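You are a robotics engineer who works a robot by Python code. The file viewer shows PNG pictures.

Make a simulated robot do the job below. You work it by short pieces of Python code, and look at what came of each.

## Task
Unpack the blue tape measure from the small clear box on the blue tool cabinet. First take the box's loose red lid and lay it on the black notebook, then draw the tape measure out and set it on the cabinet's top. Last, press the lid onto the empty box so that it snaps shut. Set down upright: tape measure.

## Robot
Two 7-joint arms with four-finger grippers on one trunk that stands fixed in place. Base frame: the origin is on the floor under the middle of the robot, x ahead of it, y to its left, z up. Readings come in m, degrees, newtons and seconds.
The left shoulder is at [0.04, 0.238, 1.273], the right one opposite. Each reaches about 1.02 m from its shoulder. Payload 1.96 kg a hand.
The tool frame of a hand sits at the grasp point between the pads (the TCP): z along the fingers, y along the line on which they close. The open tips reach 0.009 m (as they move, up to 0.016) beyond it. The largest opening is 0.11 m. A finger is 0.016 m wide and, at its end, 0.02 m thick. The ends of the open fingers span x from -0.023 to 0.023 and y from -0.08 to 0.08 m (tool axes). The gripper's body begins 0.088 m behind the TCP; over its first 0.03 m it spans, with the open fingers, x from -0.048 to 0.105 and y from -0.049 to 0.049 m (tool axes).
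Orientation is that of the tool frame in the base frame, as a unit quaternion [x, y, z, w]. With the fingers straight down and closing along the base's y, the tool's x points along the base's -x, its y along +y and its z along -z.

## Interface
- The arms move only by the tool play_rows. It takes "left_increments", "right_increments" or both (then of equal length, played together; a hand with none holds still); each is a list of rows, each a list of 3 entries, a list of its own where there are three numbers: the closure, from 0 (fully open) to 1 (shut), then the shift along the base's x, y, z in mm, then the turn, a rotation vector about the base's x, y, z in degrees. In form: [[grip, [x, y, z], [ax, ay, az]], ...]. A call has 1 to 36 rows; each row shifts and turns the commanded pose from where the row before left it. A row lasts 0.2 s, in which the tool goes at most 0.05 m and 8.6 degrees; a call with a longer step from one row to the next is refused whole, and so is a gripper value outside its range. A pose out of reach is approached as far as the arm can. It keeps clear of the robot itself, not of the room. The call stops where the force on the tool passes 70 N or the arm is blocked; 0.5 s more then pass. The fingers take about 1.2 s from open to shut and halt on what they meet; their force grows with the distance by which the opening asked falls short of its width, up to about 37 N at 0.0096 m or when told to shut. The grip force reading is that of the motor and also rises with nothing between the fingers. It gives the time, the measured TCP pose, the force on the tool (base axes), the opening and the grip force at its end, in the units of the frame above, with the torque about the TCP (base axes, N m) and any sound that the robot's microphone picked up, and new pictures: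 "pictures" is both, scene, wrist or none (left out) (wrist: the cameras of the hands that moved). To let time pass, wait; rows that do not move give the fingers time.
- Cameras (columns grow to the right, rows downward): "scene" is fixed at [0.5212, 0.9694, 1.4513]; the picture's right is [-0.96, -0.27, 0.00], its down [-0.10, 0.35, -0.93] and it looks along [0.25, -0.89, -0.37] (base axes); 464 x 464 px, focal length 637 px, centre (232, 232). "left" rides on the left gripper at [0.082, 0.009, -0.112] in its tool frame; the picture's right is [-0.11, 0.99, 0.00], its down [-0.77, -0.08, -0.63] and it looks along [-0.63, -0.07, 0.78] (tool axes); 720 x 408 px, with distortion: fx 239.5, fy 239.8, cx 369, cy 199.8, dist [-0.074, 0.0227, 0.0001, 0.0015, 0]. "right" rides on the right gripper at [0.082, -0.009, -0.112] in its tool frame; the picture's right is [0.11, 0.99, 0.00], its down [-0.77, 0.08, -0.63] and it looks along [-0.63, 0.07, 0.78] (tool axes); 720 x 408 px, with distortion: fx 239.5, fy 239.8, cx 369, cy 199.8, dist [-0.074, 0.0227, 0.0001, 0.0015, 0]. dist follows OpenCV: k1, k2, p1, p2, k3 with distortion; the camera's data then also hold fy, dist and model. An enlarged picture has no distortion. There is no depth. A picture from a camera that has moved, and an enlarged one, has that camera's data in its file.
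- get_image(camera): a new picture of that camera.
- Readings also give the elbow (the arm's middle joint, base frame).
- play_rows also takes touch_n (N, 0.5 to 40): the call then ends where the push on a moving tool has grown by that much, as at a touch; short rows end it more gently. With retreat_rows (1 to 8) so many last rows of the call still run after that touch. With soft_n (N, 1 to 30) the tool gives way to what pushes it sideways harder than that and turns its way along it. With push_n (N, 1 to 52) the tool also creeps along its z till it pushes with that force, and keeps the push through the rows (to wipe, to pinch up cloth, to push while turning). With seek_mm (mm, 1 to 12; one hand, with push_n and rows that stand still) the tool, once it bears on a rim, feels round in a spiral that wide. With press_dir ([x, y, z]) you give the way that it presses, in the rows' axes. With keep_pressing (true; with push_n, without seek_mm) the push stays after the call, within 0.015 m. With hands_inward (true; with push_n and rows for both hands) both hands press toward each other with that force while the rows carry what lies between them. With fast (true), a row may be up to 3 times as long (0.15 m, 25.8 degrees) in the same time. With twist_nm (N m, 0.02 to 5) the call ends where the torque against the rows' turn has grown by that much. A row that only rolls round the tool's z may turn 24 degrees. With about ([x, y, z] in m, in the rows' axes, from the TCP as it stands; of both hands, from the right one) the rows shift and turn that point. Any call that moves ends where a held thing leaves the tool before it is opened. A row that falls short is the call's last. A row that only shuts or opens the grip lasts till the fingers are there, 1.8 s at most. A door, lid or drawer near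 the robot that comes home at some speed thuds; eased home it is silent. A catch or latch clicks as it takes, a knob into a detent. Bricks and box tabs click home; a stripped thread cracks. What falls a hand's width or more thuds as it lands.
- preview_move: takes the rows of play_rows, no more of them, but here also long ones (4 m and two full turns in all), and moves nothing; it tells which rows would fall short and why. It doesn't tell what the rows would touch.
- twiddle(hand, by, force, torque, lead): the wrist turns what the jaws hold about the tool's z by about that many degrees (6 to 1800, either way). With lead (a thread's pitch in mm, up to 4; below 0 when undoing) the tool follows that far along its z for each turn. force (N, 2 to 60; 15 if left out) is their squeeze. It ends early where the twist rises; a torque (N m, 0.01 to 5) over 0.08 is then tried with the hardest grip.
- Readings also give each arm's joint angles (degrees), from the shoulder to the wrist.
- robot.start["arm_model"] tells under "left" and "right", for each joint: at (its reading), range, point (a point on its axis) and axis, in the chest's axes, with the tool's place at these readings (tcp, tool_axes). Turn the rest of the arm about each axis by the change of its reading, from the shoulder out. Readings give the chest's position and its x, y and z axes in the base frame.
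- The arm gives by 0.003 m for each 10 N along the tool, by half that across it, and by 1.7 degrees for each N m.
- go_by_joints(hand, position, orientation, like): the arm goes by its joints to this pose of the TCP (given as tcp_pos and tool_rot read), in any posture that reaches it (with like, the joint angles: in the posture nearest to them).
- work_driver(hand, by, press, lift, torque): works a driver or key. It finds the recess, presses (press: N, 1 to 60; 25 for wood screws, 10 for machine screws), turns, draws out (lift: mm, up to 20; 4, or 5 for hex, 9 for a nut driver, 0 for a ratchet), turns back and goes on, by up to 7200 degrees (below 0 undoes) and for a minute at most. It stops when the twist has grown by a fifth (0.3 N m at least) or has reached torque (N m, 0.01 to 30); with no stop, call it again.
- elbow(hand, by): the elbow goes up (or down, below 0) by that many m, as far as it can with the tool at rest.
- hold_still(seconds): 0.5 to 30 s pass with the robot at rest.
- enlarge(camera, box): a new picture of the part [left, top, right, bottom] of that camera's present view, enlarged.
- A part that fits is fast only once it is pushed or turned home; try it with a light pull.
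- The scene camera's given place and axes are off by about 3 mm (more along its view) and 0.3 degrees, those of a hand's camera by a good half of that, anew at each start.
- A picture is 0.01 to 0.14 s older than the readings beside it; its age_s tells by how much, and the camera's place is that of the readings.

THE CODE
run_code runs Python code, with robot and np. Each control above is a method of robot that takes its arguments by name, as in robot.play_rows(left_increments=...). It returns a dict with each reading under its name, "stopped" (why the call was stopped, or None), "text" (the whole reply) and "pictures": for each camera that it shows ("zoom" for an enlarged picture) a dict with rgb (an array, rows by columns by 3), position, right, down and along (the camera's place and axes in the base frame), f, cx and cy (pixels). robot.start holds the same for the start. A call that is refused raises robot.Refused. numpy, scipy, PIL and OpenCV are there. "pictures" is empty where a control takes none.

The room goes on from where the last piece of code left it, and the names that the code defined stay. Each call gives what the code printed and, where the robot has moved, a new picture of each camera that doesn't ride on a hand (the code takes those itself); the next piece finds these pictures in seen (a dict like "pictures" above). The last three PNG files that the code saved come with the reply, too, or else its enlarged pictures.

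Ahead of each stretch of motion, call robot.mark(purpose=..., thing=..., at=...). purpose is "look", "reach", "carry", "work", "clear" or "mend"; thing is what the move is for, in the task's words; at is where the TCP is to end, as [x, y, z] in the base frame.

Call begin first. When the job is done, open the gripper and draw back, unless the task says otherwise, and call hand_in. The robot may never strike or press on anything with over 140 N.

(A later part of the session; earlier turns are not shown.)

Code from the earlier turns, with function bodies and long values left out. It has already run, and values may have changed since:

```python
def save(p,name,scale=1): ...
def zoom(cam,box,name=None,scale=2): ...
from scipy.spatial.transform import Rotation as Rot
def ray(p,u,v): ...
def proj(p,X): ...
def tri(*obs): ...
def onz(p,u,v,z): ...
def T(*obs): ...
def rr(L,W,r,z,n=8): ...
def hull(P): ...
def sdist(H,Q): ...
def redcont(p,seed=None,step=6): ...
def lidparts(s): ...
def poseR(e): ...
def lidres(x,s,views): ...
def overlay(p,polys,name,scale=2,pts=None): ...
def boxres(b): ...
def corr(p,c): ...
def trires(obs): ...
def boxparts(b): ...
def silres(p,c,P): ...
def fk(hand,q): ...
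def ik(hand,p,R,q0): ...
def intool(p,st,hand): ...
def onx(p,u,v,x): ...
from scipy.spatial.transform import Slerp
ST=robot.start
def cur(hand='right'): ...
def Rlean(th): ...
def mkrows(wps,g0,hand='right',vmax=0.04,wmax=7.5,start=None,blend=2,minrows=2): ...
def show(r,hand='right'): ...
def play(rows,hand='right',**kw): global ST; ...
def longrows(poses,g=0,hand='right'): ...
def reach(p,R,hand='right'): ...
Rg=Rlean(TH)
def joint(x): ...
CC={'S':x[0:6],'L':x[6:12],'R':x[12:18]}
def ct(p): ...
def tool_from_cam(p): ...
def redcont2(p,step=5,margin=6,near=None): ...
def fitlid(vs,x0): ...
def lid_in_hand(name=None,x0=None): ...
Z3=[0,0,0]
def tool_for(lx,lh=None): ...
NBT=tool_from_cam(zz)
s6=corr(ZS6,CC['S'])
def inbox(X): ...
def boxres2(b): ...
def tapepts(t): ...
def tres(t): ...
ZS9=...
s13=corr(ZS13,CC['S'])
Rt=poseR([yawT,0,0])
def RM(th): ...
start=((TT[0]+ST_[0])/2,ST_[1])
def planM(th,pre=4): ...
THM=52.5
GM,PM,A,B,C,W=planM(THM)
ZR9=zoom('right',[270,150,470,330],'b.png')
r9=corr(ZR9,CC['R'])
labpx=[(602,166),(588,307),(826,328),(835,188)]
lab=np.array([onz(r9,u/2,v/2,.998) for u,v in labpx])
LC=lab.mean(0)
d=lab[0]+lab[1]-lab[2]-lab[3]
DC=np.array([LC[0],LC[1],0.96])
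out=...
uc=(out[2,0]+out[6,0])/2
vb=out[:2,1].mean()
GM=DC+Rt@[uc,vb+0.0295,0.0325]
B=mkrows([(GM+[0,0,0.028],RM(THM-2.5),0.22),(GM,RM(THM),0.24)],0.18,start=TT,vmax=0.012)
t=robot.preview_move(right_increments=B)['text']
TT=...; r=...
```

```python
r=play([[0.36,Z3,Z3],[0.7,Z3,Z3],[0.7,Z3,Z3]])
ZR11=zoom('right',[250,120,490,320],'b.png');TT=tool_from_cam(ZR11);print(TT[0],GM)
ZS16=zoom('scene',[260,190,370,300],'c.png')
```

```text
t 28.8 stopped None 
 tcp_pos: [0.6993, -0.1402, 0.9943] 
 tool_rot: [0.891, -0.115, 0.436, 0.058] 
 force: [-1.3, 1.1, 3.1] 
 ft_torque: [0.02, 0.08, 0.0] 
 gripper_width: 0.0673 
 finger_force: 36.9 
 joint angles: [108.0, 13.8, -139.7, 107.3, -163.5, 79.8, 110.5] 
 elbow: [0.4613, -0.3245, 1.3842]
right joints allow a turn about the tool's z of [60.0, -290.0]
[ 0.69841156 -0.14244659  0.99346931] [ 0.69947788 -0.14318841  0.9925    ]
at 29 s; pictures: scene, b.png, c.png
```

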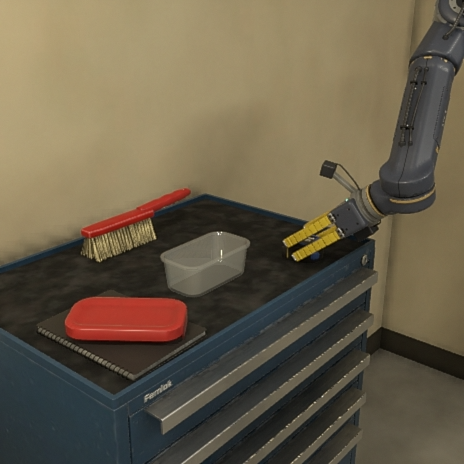

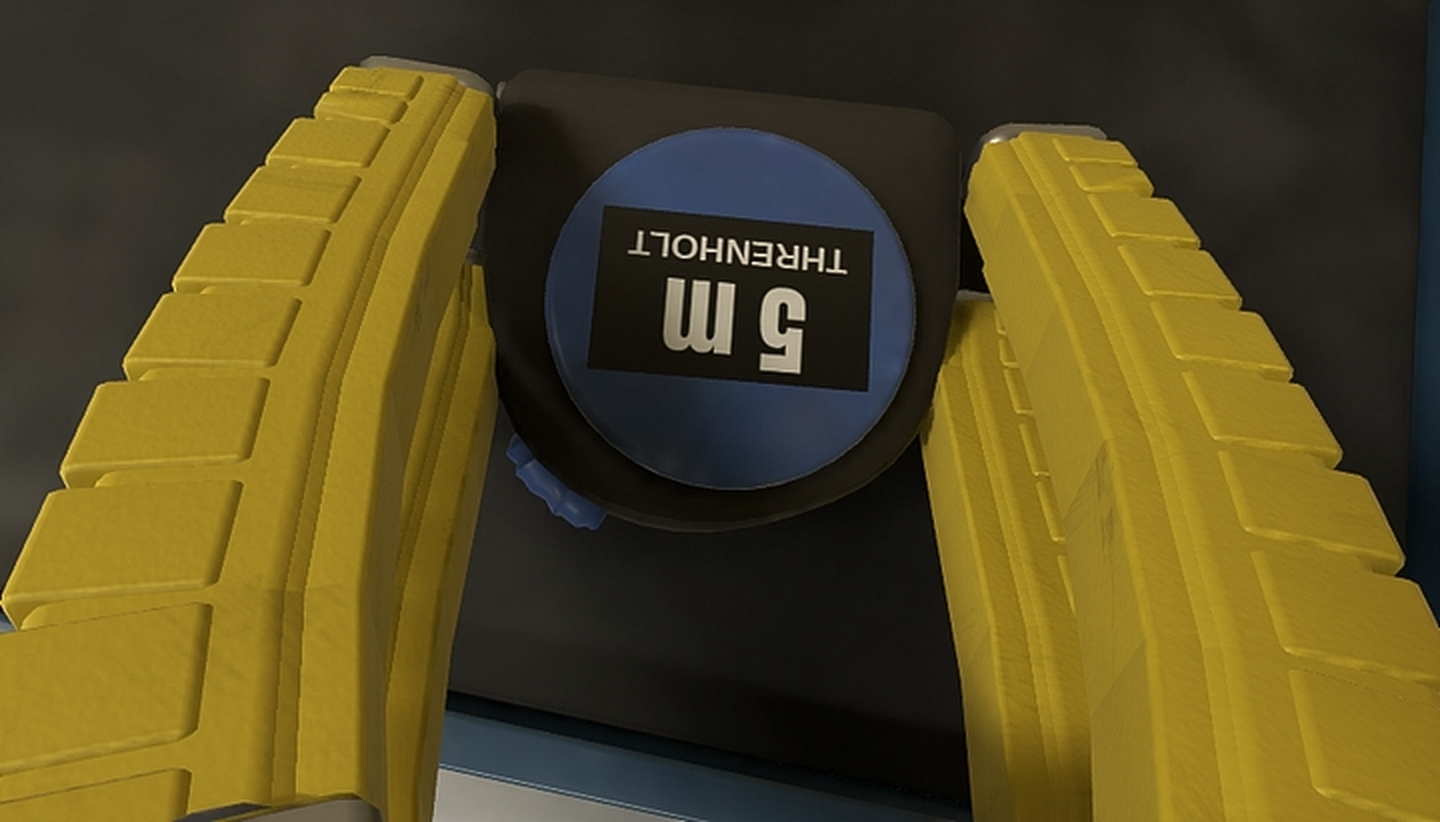

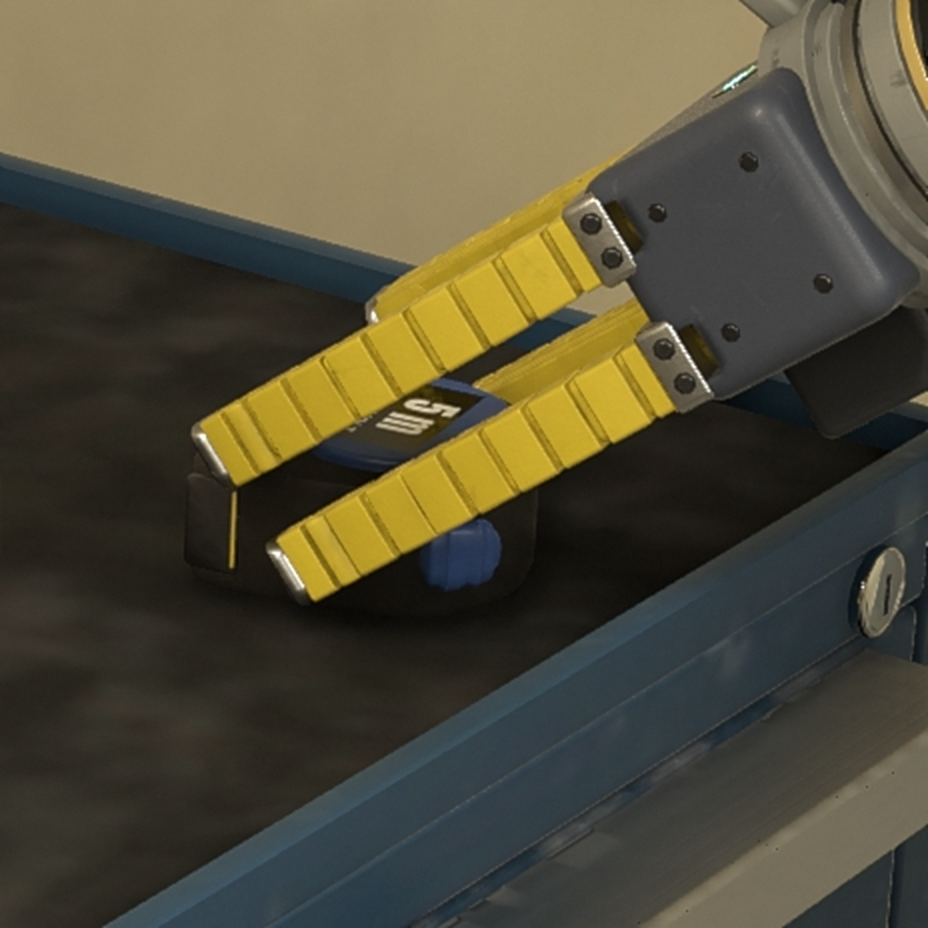

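```python
th=THM;sh=Rt@[0,-0.004,0];Y=lambda a:poseR([a,0,0])
W=[(GM+[0,0,0.008],RM(th-3),0.7,0.008),(GM+sh*0.35+[0,0,0.016],Y(-8)@RM(th-30),0.7),(GM+sh*0.7+[0,0,0.015],Y(-16)@RM(th-62),0.7),(GM+sh+[0,0,0.005],Y(-24)@RM(th-90),0.7)]
C=mkrows(W,0.7,start=(GM,RM(th)),wmax=6.5)
t=robot.preview_move(right_increments=C+[[0.7,[0,0,-8],Z3]])['text'];print(t,reach(*W[-1][:2]))
if t.startswith('every'):
    robot.mark(purpose='mend',thing='blue tape measure',at=(GM+sh-[0,0,0.0015]).round(4).tolist())
    r=play(C)
    ZR12=zoom('right',[250,120,490,320],'b.png');TT=tool_from_cam(ZR12);print(TT[0],W[-1][0])
    ZS17=zoom('scene',[235,175,365,305],'c.png')
```

```text
every row is in reach 0.7774
t 32.6 stopped None 
 tcp_pos: [0.7046, -0.1417, 0.9983] 
 tool_rot: [0.895, -0.311, -0.302, -0.106] 
 force: [-0.2, -0.7, -2.1] 
 ft_torque: [-0.02, -0.02, -0.03] 
 gripper_width: 0.0667 
 finger_force: 36.2 
 joint angles: [89.3, 10.3, -119.3, 29.2, -76.2, 121.8, 10.4] 
 elbow: [0.4797, -0.2899, 1.2522]
right joints allow a turn about the tool's z of [160.0, -180.0]
[ 0.70028398 -0.14162296  0.99755353] [ 0.70334661 -0.14420471  0.9975    ]
at 33 s; pictures: scene, b.png, c.png
```

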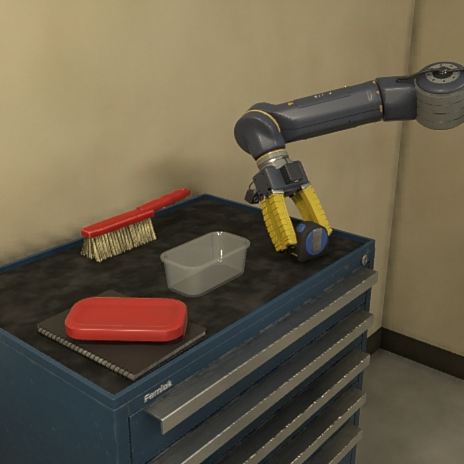

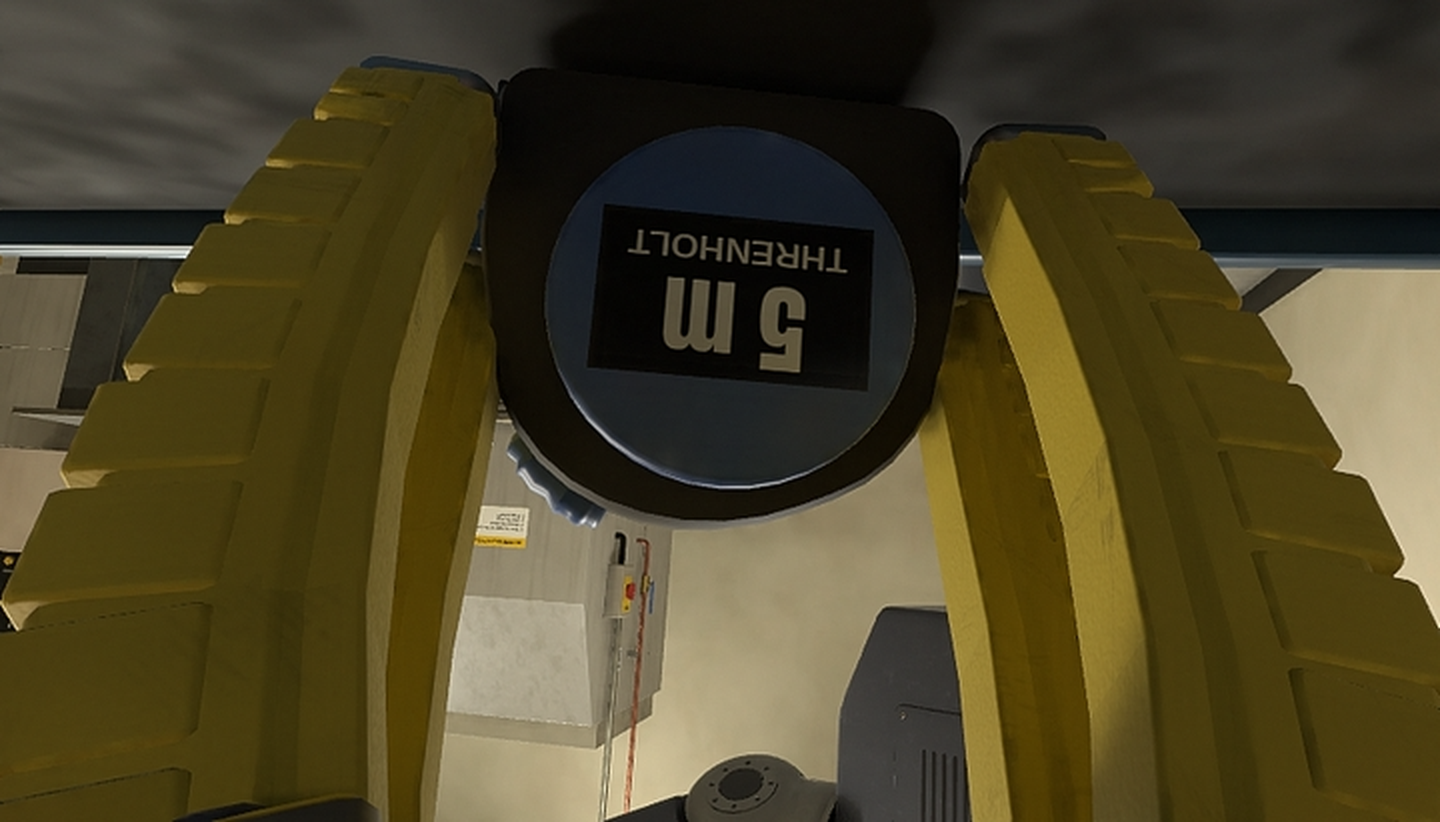

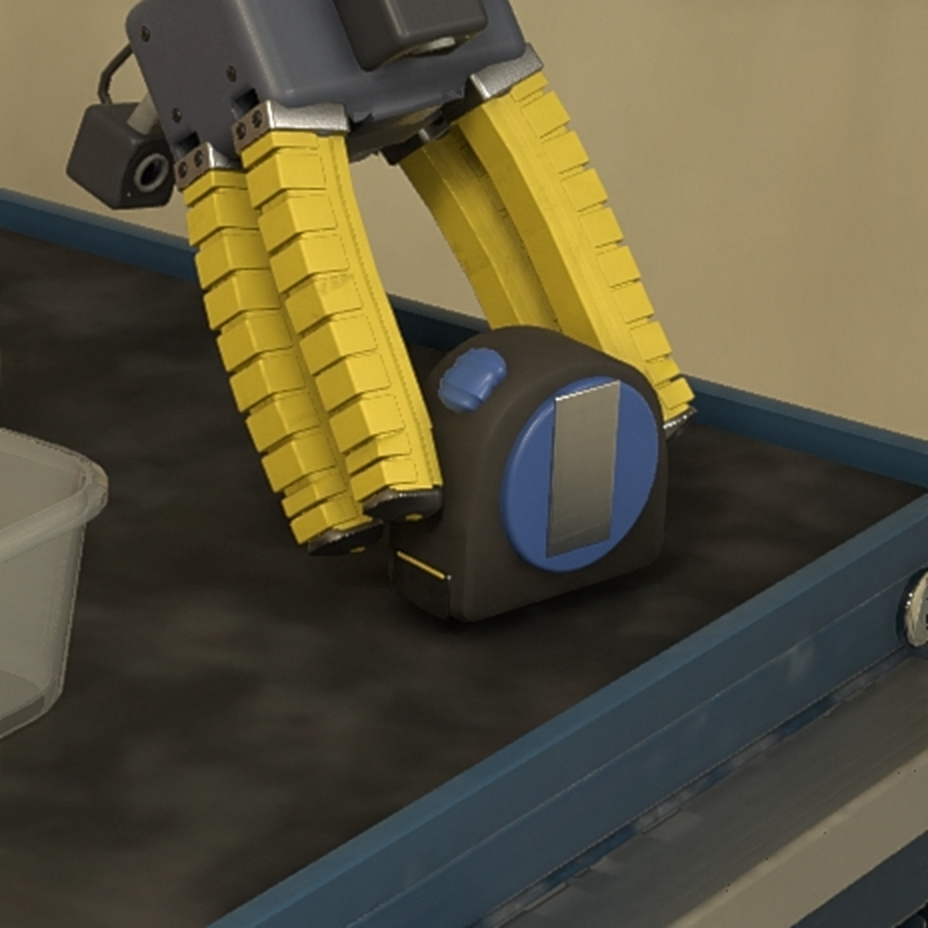

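```python
r=play([[0.7,[0,0,-1.5],Z3]]*8,touch_n=3.5)
ZR12=zoom('right',[250,120,490,320],'b.png');TT=tool_from_cam(ZR12);print(TT[0])
ZS17=zoom('scene',[250,190,350,290],'c.png')
```

```text
t 34.4 stopped stopped in row 7 (right hand): the force on the tool changed by as much as was asked; the commanded pose now lies on the row's line, as far along as the tool got 
 tcp_pos: [0.7049, -0.1423, 0.9924] 
 tool_rot: [0.894, -0.311, -0.305, -0.104] 
 force: [0.3, 0.3, -3.9] 
 ft_torque: [-0.03, -0.03, 0.0] 
 gripper_width: 0.0667 
 finger_force: 36.5 
 joint angles: [88.5, 9.7, -119.7, 27.4, -76.5, 122.9, 9.0] 
 elbow: [0.4819, -0.2843, 1.2439]
right joints allow a turn about the tool's z of [160.0, -180.0]
stopped in row 7 (right hand) the force on the tool changed by as much as was asked; the commanded pose now lies on the row's line, as far along as the tool got
[ 0.70149603 -0.14169074  0.9917537 ]
at 34 s; pictures: scene, b.png, c.png
```

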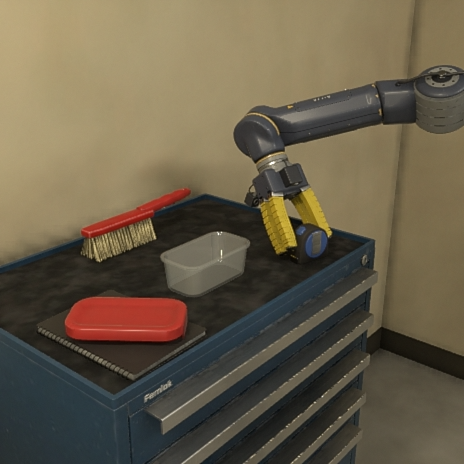

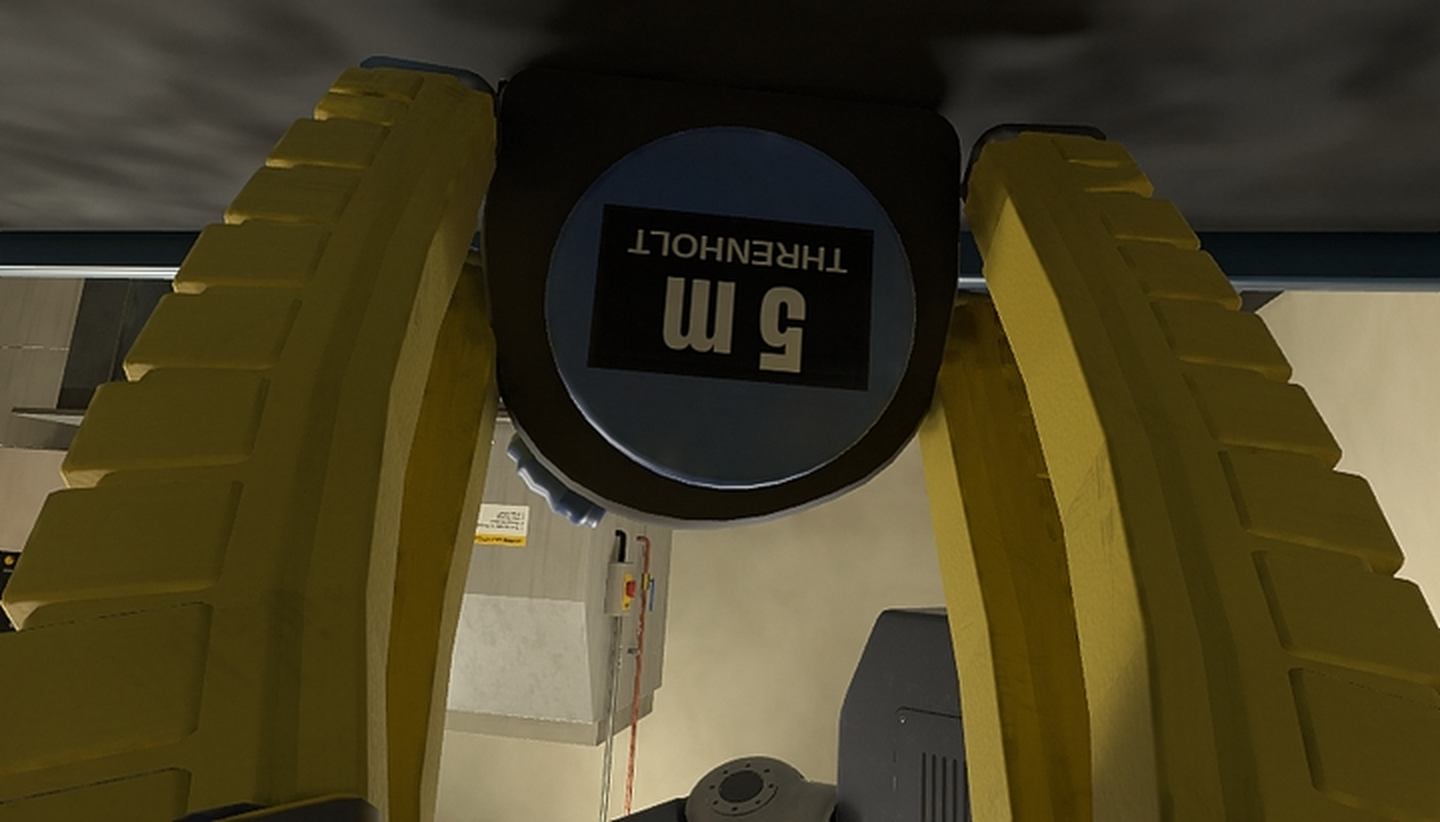

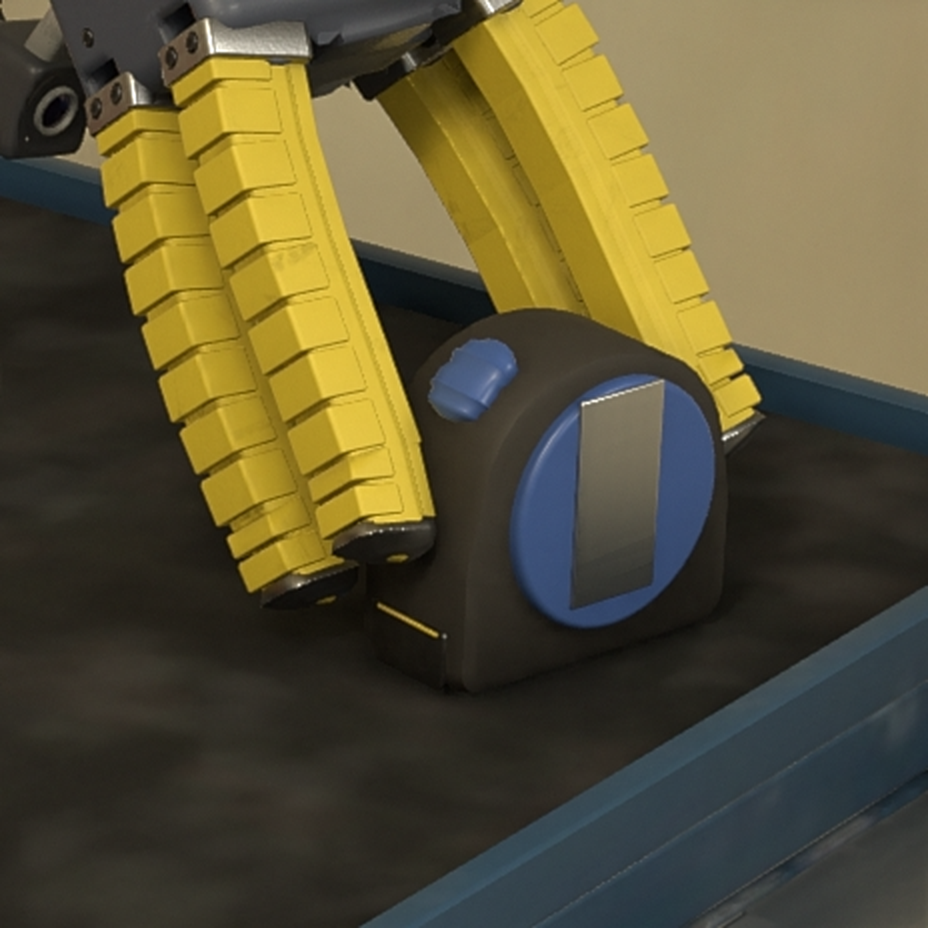

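```python
p0,R0_=TT
p0=(p0+cur()[0]-[0.0015,0.001,0.0007])/2
PRE=(NBT[0]-0.03*NBT[1][:,2]+[0,0,0.024],NBT[1])
Rm=Slerp([0,1],Rot.from_matrix([R0_,PRE[1]]))
up=p0+[0,0,0.07]
rows=mkrows([(up,R0_,0.1,0.024),(np.array([0.725,-0.085,1.10]),Rm(0.25).as_matrix(),0.06),(np.array([0.81,0.16,1.095]),Rm(0.85).as_matrix(),0),(*PRE,0)],0.12,vmax=0.038,start=(p0,R0_))
t=robot.preview_move(right_increments=rows)['text'];print(t,len(rows))
if t.startswith('every'):
    robot.mark(purpose='clear',thing='blue tape measure',at=up.round(4).tolist())
    r=play([[0.3,Z3,Z3],[0.12,Z3,Z3]])
    zoom('scene',[250,190,350,290],'a.png');zoom('right',[230,100,510,320],'b.png')
```

```text
every row is in reach 19
t 35.5 stopped None 
 tcp_pos: [0.7051, -0.1422, 0.9928] 
 tool_rot: [0.894, -0.311, -0.305, -0.105] 
 force: [-0.8, 0.4, 0.7] 
 ft_torque: [0.02, 0.01, 0.0] 
 gripper_width: 0.0973 
 finger_force: 1.3 
 joint angles: [88.5, 9.6, -119.7, 27.3, -76.5, 122.9, 8.9] 
 elbow: [0.4819, -0.2843, 1.2439]
right joints allow a turn about the tool's z of [160.0, -180.0]
at 36 s; pictures: scene, a.png, b.png
```

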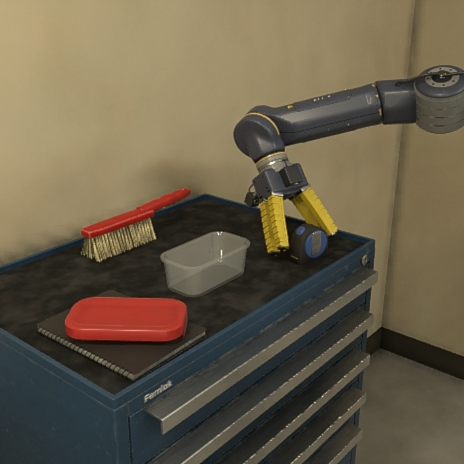

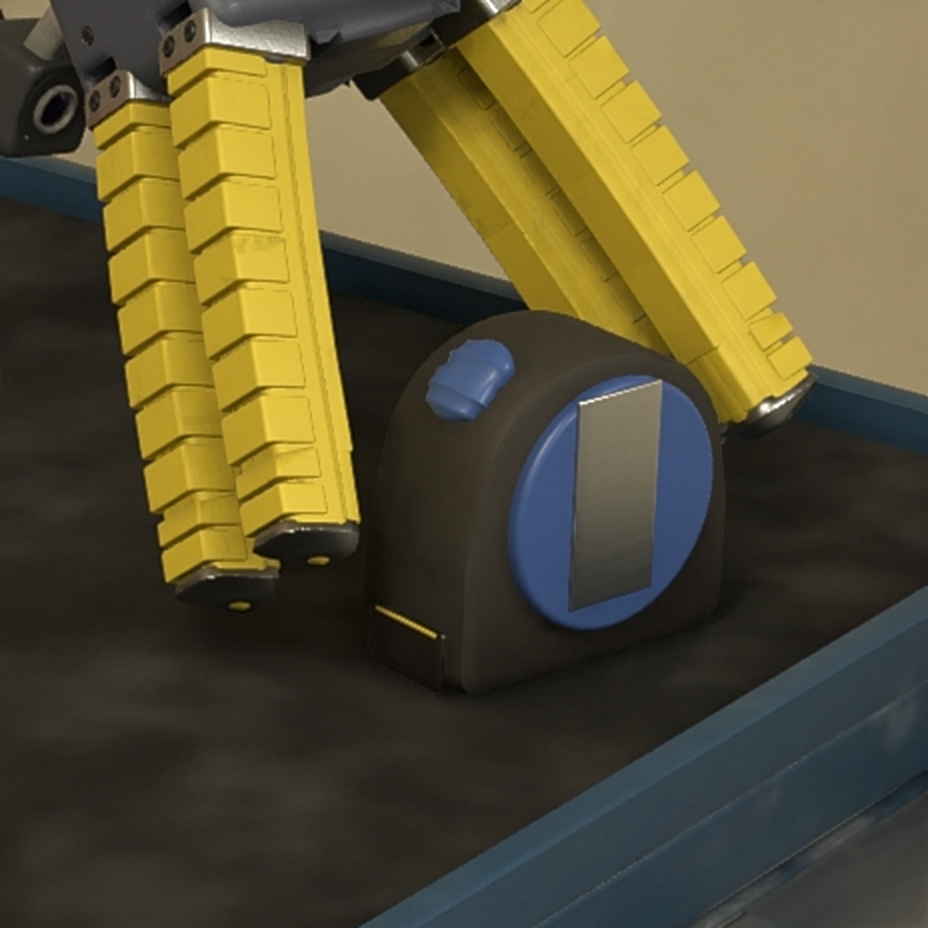

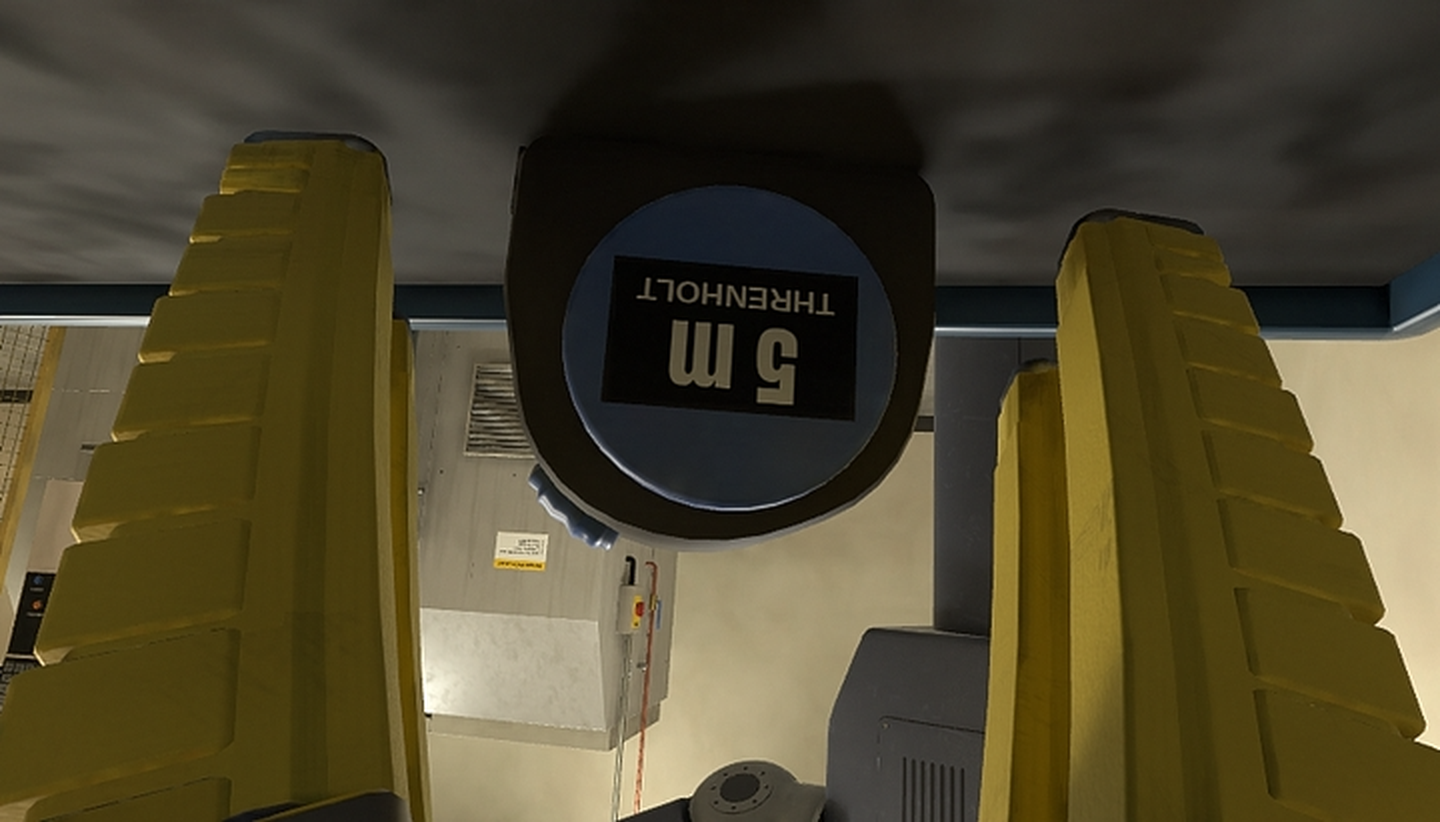

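```python
robot.mark(purpose='reach',thing='red lid',at=NBT[0].round(4).tolist())
r=play(rows)
def lid_guess_in_hand(lx,T_):
    Rh=T_[1]@Rg.T
    return np.r_[Rh.T@(np.array(lx[:3])-T_[0]),Rot.from_matrix(Rh.T@poseR(lx[3:])).as_euler('ZYX',degrees=True)]
LNB=np.array([0.896,0.226,0.9837,14,0,0])
LH3,zz=lid_in_hand('a.png',lid_guess_in_hand(LNB,cur()));TT=tool_from_cam(zz)
def lid_world(lh,T_):
    Rh=T_[1]@Rg.T;return np.r_[T_[0]+Rh@lh[:3],Rot.from_matrix(Rh@poseR(lh[3:])).as_euler('ZYX',degrees=True)]
LW=lid_world(LH3,TT);print(LW.round(4),TT[0],PRE[0])
s9=corr(ZS9,CC['S']);print(fitlid([(s9,redcont2(ZS9))],LNB))
```

```text
t 39.9 stopped None 
 tcp_pos: [0.8405, 0.2109, 1.0466] 
 tool_rot: [0.907, 0.113, 0.402, -0.057] 
 force: [0.1, 0.9, -0.2] 
 ft_torque: [0.02, -0.01, -0.01] 
 gripper_width: 0.1098 
 finger_force: 0.1 
 joint angles: [94.2, -17.1, -120.9, 41.7, -119.6, 47.4, 53.3] 
 elbow: [0.4528, -0.0807, 1.2856]
right joints allow a turn about the tool's z of [140.0, -230.0]
lid in hand [ 0.0575 -0.0003 -0.0604  0.0964 -0.1854 -0.4707] 0.223
[ 0.8963  0.2244  0.9844 14.5523 -0.1681  0.1614] [0.84070945 0.20971297 1.0447695 ] [0.8401013  0.21107058 1.04605571]
(array([ 0.89431033,  0.2258807 ,  0.98538511, 14.93414504, -0.1937581 , -0.58098777]), np.float64(0.215))
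at 40 s; pictures: scene, a.png
```

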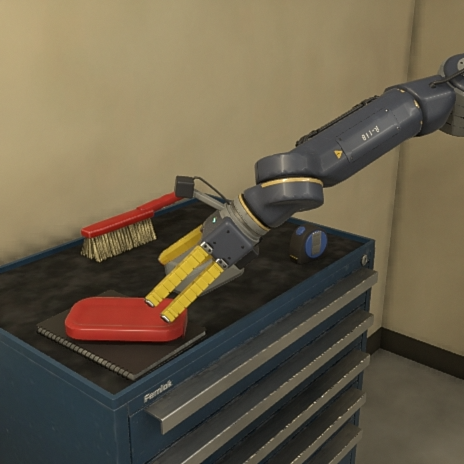

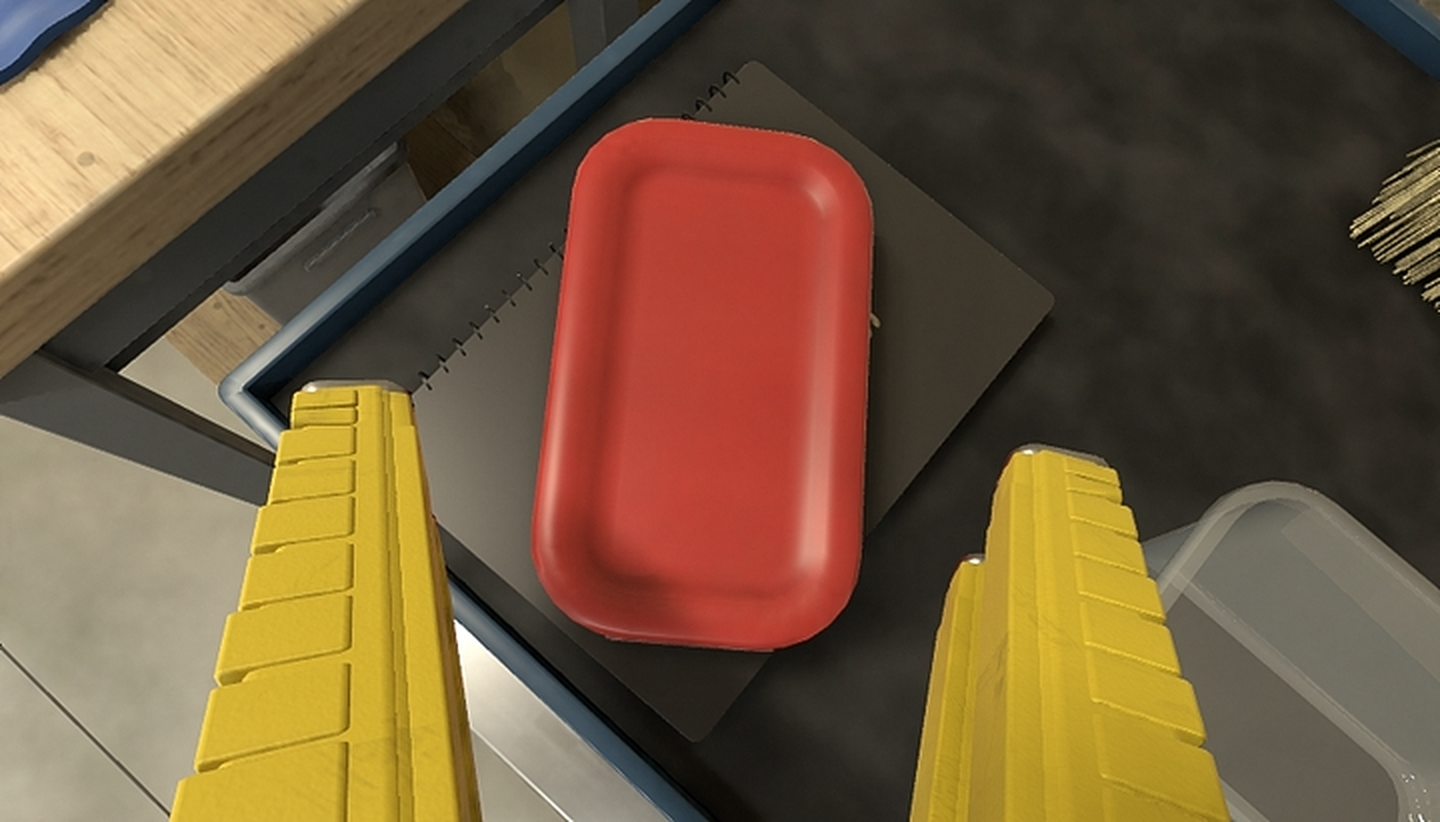

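```python
s=intool(s6,{'right_tool_rot':[0.784,0.469,0.348,-0.211],'right_tcp_pos':[0.8407,0.0022,1.0969]},'right')
print('earlier tip dots',onx(s,953/3,503/3,.015),onx(s,1022/3,590/3,-.015))
LWl=np.r_[LW[:4],0,0]
G2=tool_for(LWl,np.array([0.0358,0.0003,-0.0205,0,0,0]))
rows=mkrows([(*G2,0)],0,vmax=0.013,start=TT)
t=robot.preview_move(right_increments=rows)['text'];print(t)
if t.startswith('every'):
    robot.mark(purpose='reach',thing='red lid',at=G2[0].round(4).tolist())
    r=play(rows)
    LH4,zz=lid_in_hand()
    if r['stopped'] is None and np.linalg.norm(LH4[:3]-[0.0358,0.0003,-0.0205])<0.003:
        r=play([[0.1,Z3,Z3],[0.2,Z3,Z3],[0.2,Z3,Z3]])
        LH,zz=lid_in_hand('a.png');TT=tool_from_cam(zz)
    zoom('scene',[50,255,200,385],'b.png')
```

```text
earlier tip dots [ 0.015  -0.0595  0.0098] [-0.015  -0.0568  0.0097]
every row is in reach
t 41.6 stopped None 
 tcp_pos: [0.8617, 0.2168, 1.0062] 
 tool_rot: [0.905, 0.114, 0.406, -0.054] 
 force: [-0.5, 0.5, 0.8] 
 ft_torque: [-0.02, 0.01, 0.03] 
 gripper_width: 0.1098 
 finger_force: 0.0 
 joint angles: [85.6, -23.0, -118.6, 22.9, -114.6, 43.8, 40.1] 
 elbow: [0.432, -0.0384, 1.2286]
right joints allow a turn about the tool's z of [140.0, -210.0]
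lid in hand [ 0.0365  0.0004 -0.021   0.008  -0.2225 -0.2142] 0.214
t 42.9 stopped None 
 tcp_pos: [0.8618, 0.2163, 1.0067] 
 tool_rot: [0.905, 0.114, 0.406, -0.054] 
 force: [0.1, 0.0, -0.6] 
 ft_torque: [-0.02, -0.02, -0.01] 
 gripper_width: 0.0986 
 finger_force: 31.2 
 joint angles: [85.8, -22.8, -118.7, 23.4, -114.7, 43.8, 40.5] 
 elbow: [0.4317, -0.0384, 1.2264]
right joints allow a turn about the tool's z of [140.0, -210.0]
lid in hand [ 0.0358  0.0004 -0.0214  0.1066 -0.0193  0.284 ] 0.181
at 43 s; pictures: scene, a.png, b.png
```

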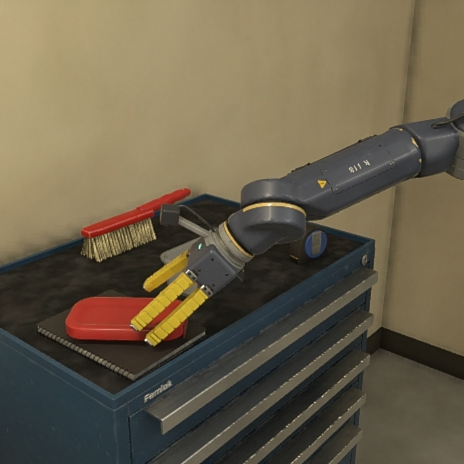

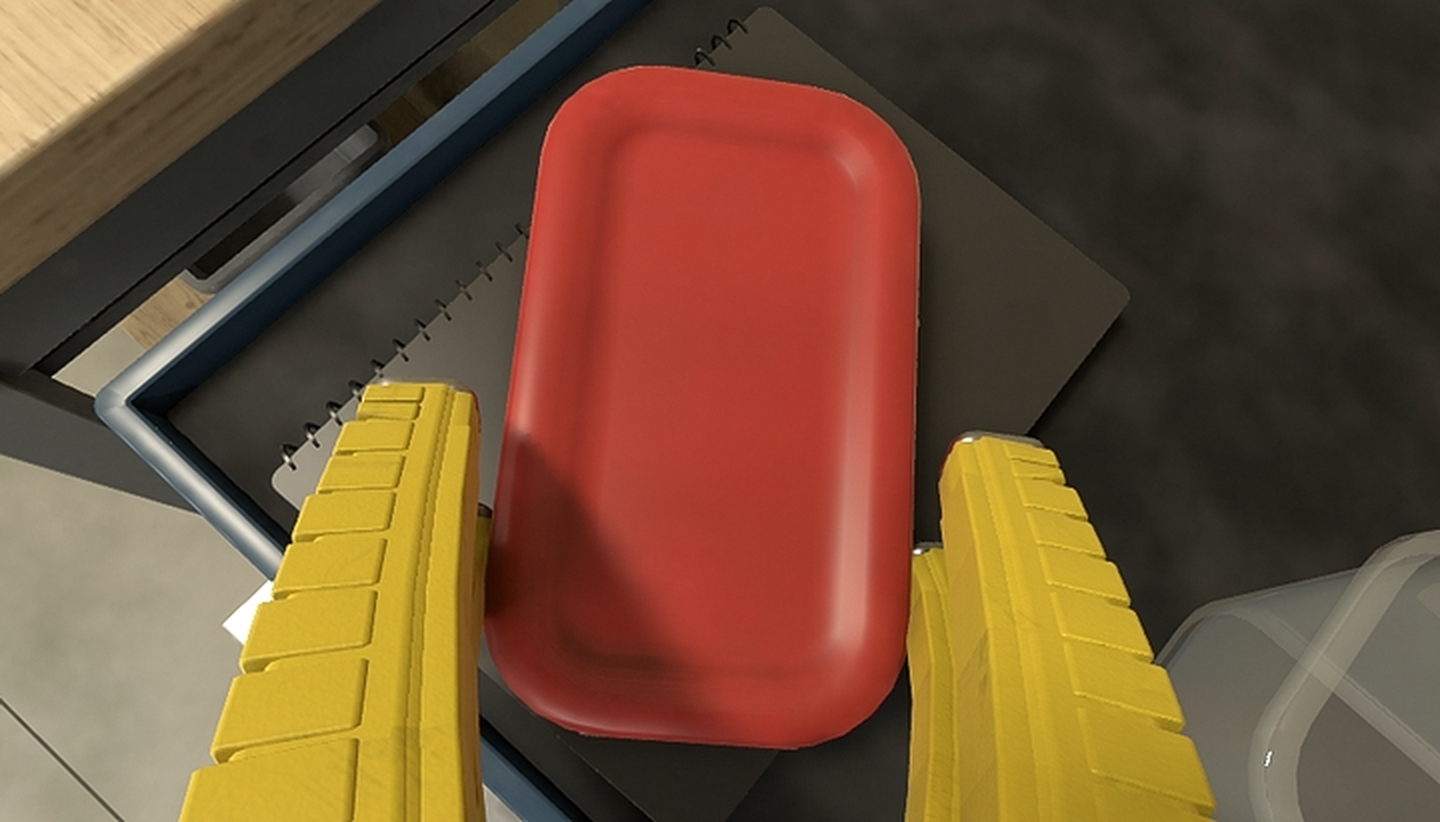

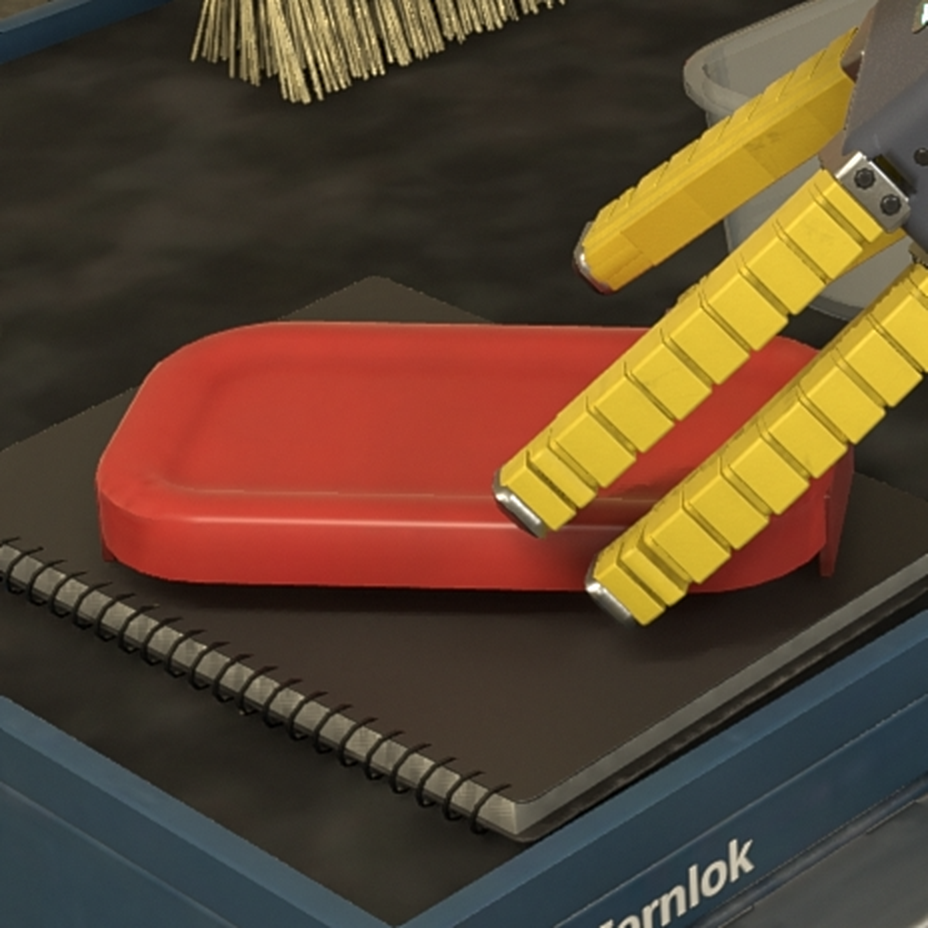

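```python
BXY=np.array([0.8445,0.0118]);BY=66.2
HV=tool_for([*BXY,1.040,BY,0,0],LH)
SEAT=tool_for([*BXY,1.014,BY,0,0],LH)
M0=tool_for([0.893,0.223,1.02,15,0,0],LH);M1=tool_for([0.884,0.19,1.066,24,0,0],LH);M2=tool_for([0.847,0.02,1.062,64,0,0],LH)
rows=mkrows([(*M0,0.2,0.02),(*M1,0.2),(*M2,0.2),(*HV,0.2,0.014)],0.2,vmax=0.028,wmax=6.5,start=TT)
t=robot.preview_move(right_increments=rows+[[0.2,[0,0,-30],Z3]])['text'];print(t,len(rows))
if t.startswith('every'):
    robot.mark(purpose='carry',thing='red lid',at=SEAT[0].round(4).tolist())
    r=play(rows)
    LH,zz=lid_in_hand('a.png');TT=tool_from_cam(zz);print(lid_world(LH,TT).round(4))
    ZS18=zoom('scene',[148,200,262,314],'b.png',3)
    ZL18=zoom('left',[280,228,348,286],'c.png')
```

```text
every row is in reach 15
t 46.4 stopped None 
 tcp_pos: [0.832, -0.02, 1.0609] 
 tool_rot: [0.765, 0.501, 0.342, -0.217] 
 force: [1.0, -0.6, 0.2] 
 ft_torque: [-0.02, 0.0, 0.0] 
 gripper_width: 0.0986 
 finger_force: 31.8 
 joint angles: [86.4, 19.2, -92.7, 56.2, -74.4, 52.3, -56.9] 
 elbow: [0.4693, -0.3526, 1.244]
right joints allow a turn about the tool's z of [260.0, -110.0]
lid in hand [ 0.0359  0.0005 -0.022  -0.1399  0.1783 -0.4472] 0.174
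[ 0.8447  0.0129  1.0379 65.9347  0.3637 -1.0516]
at 46 s; pictures: scene, a.png, b.png, c.png
```

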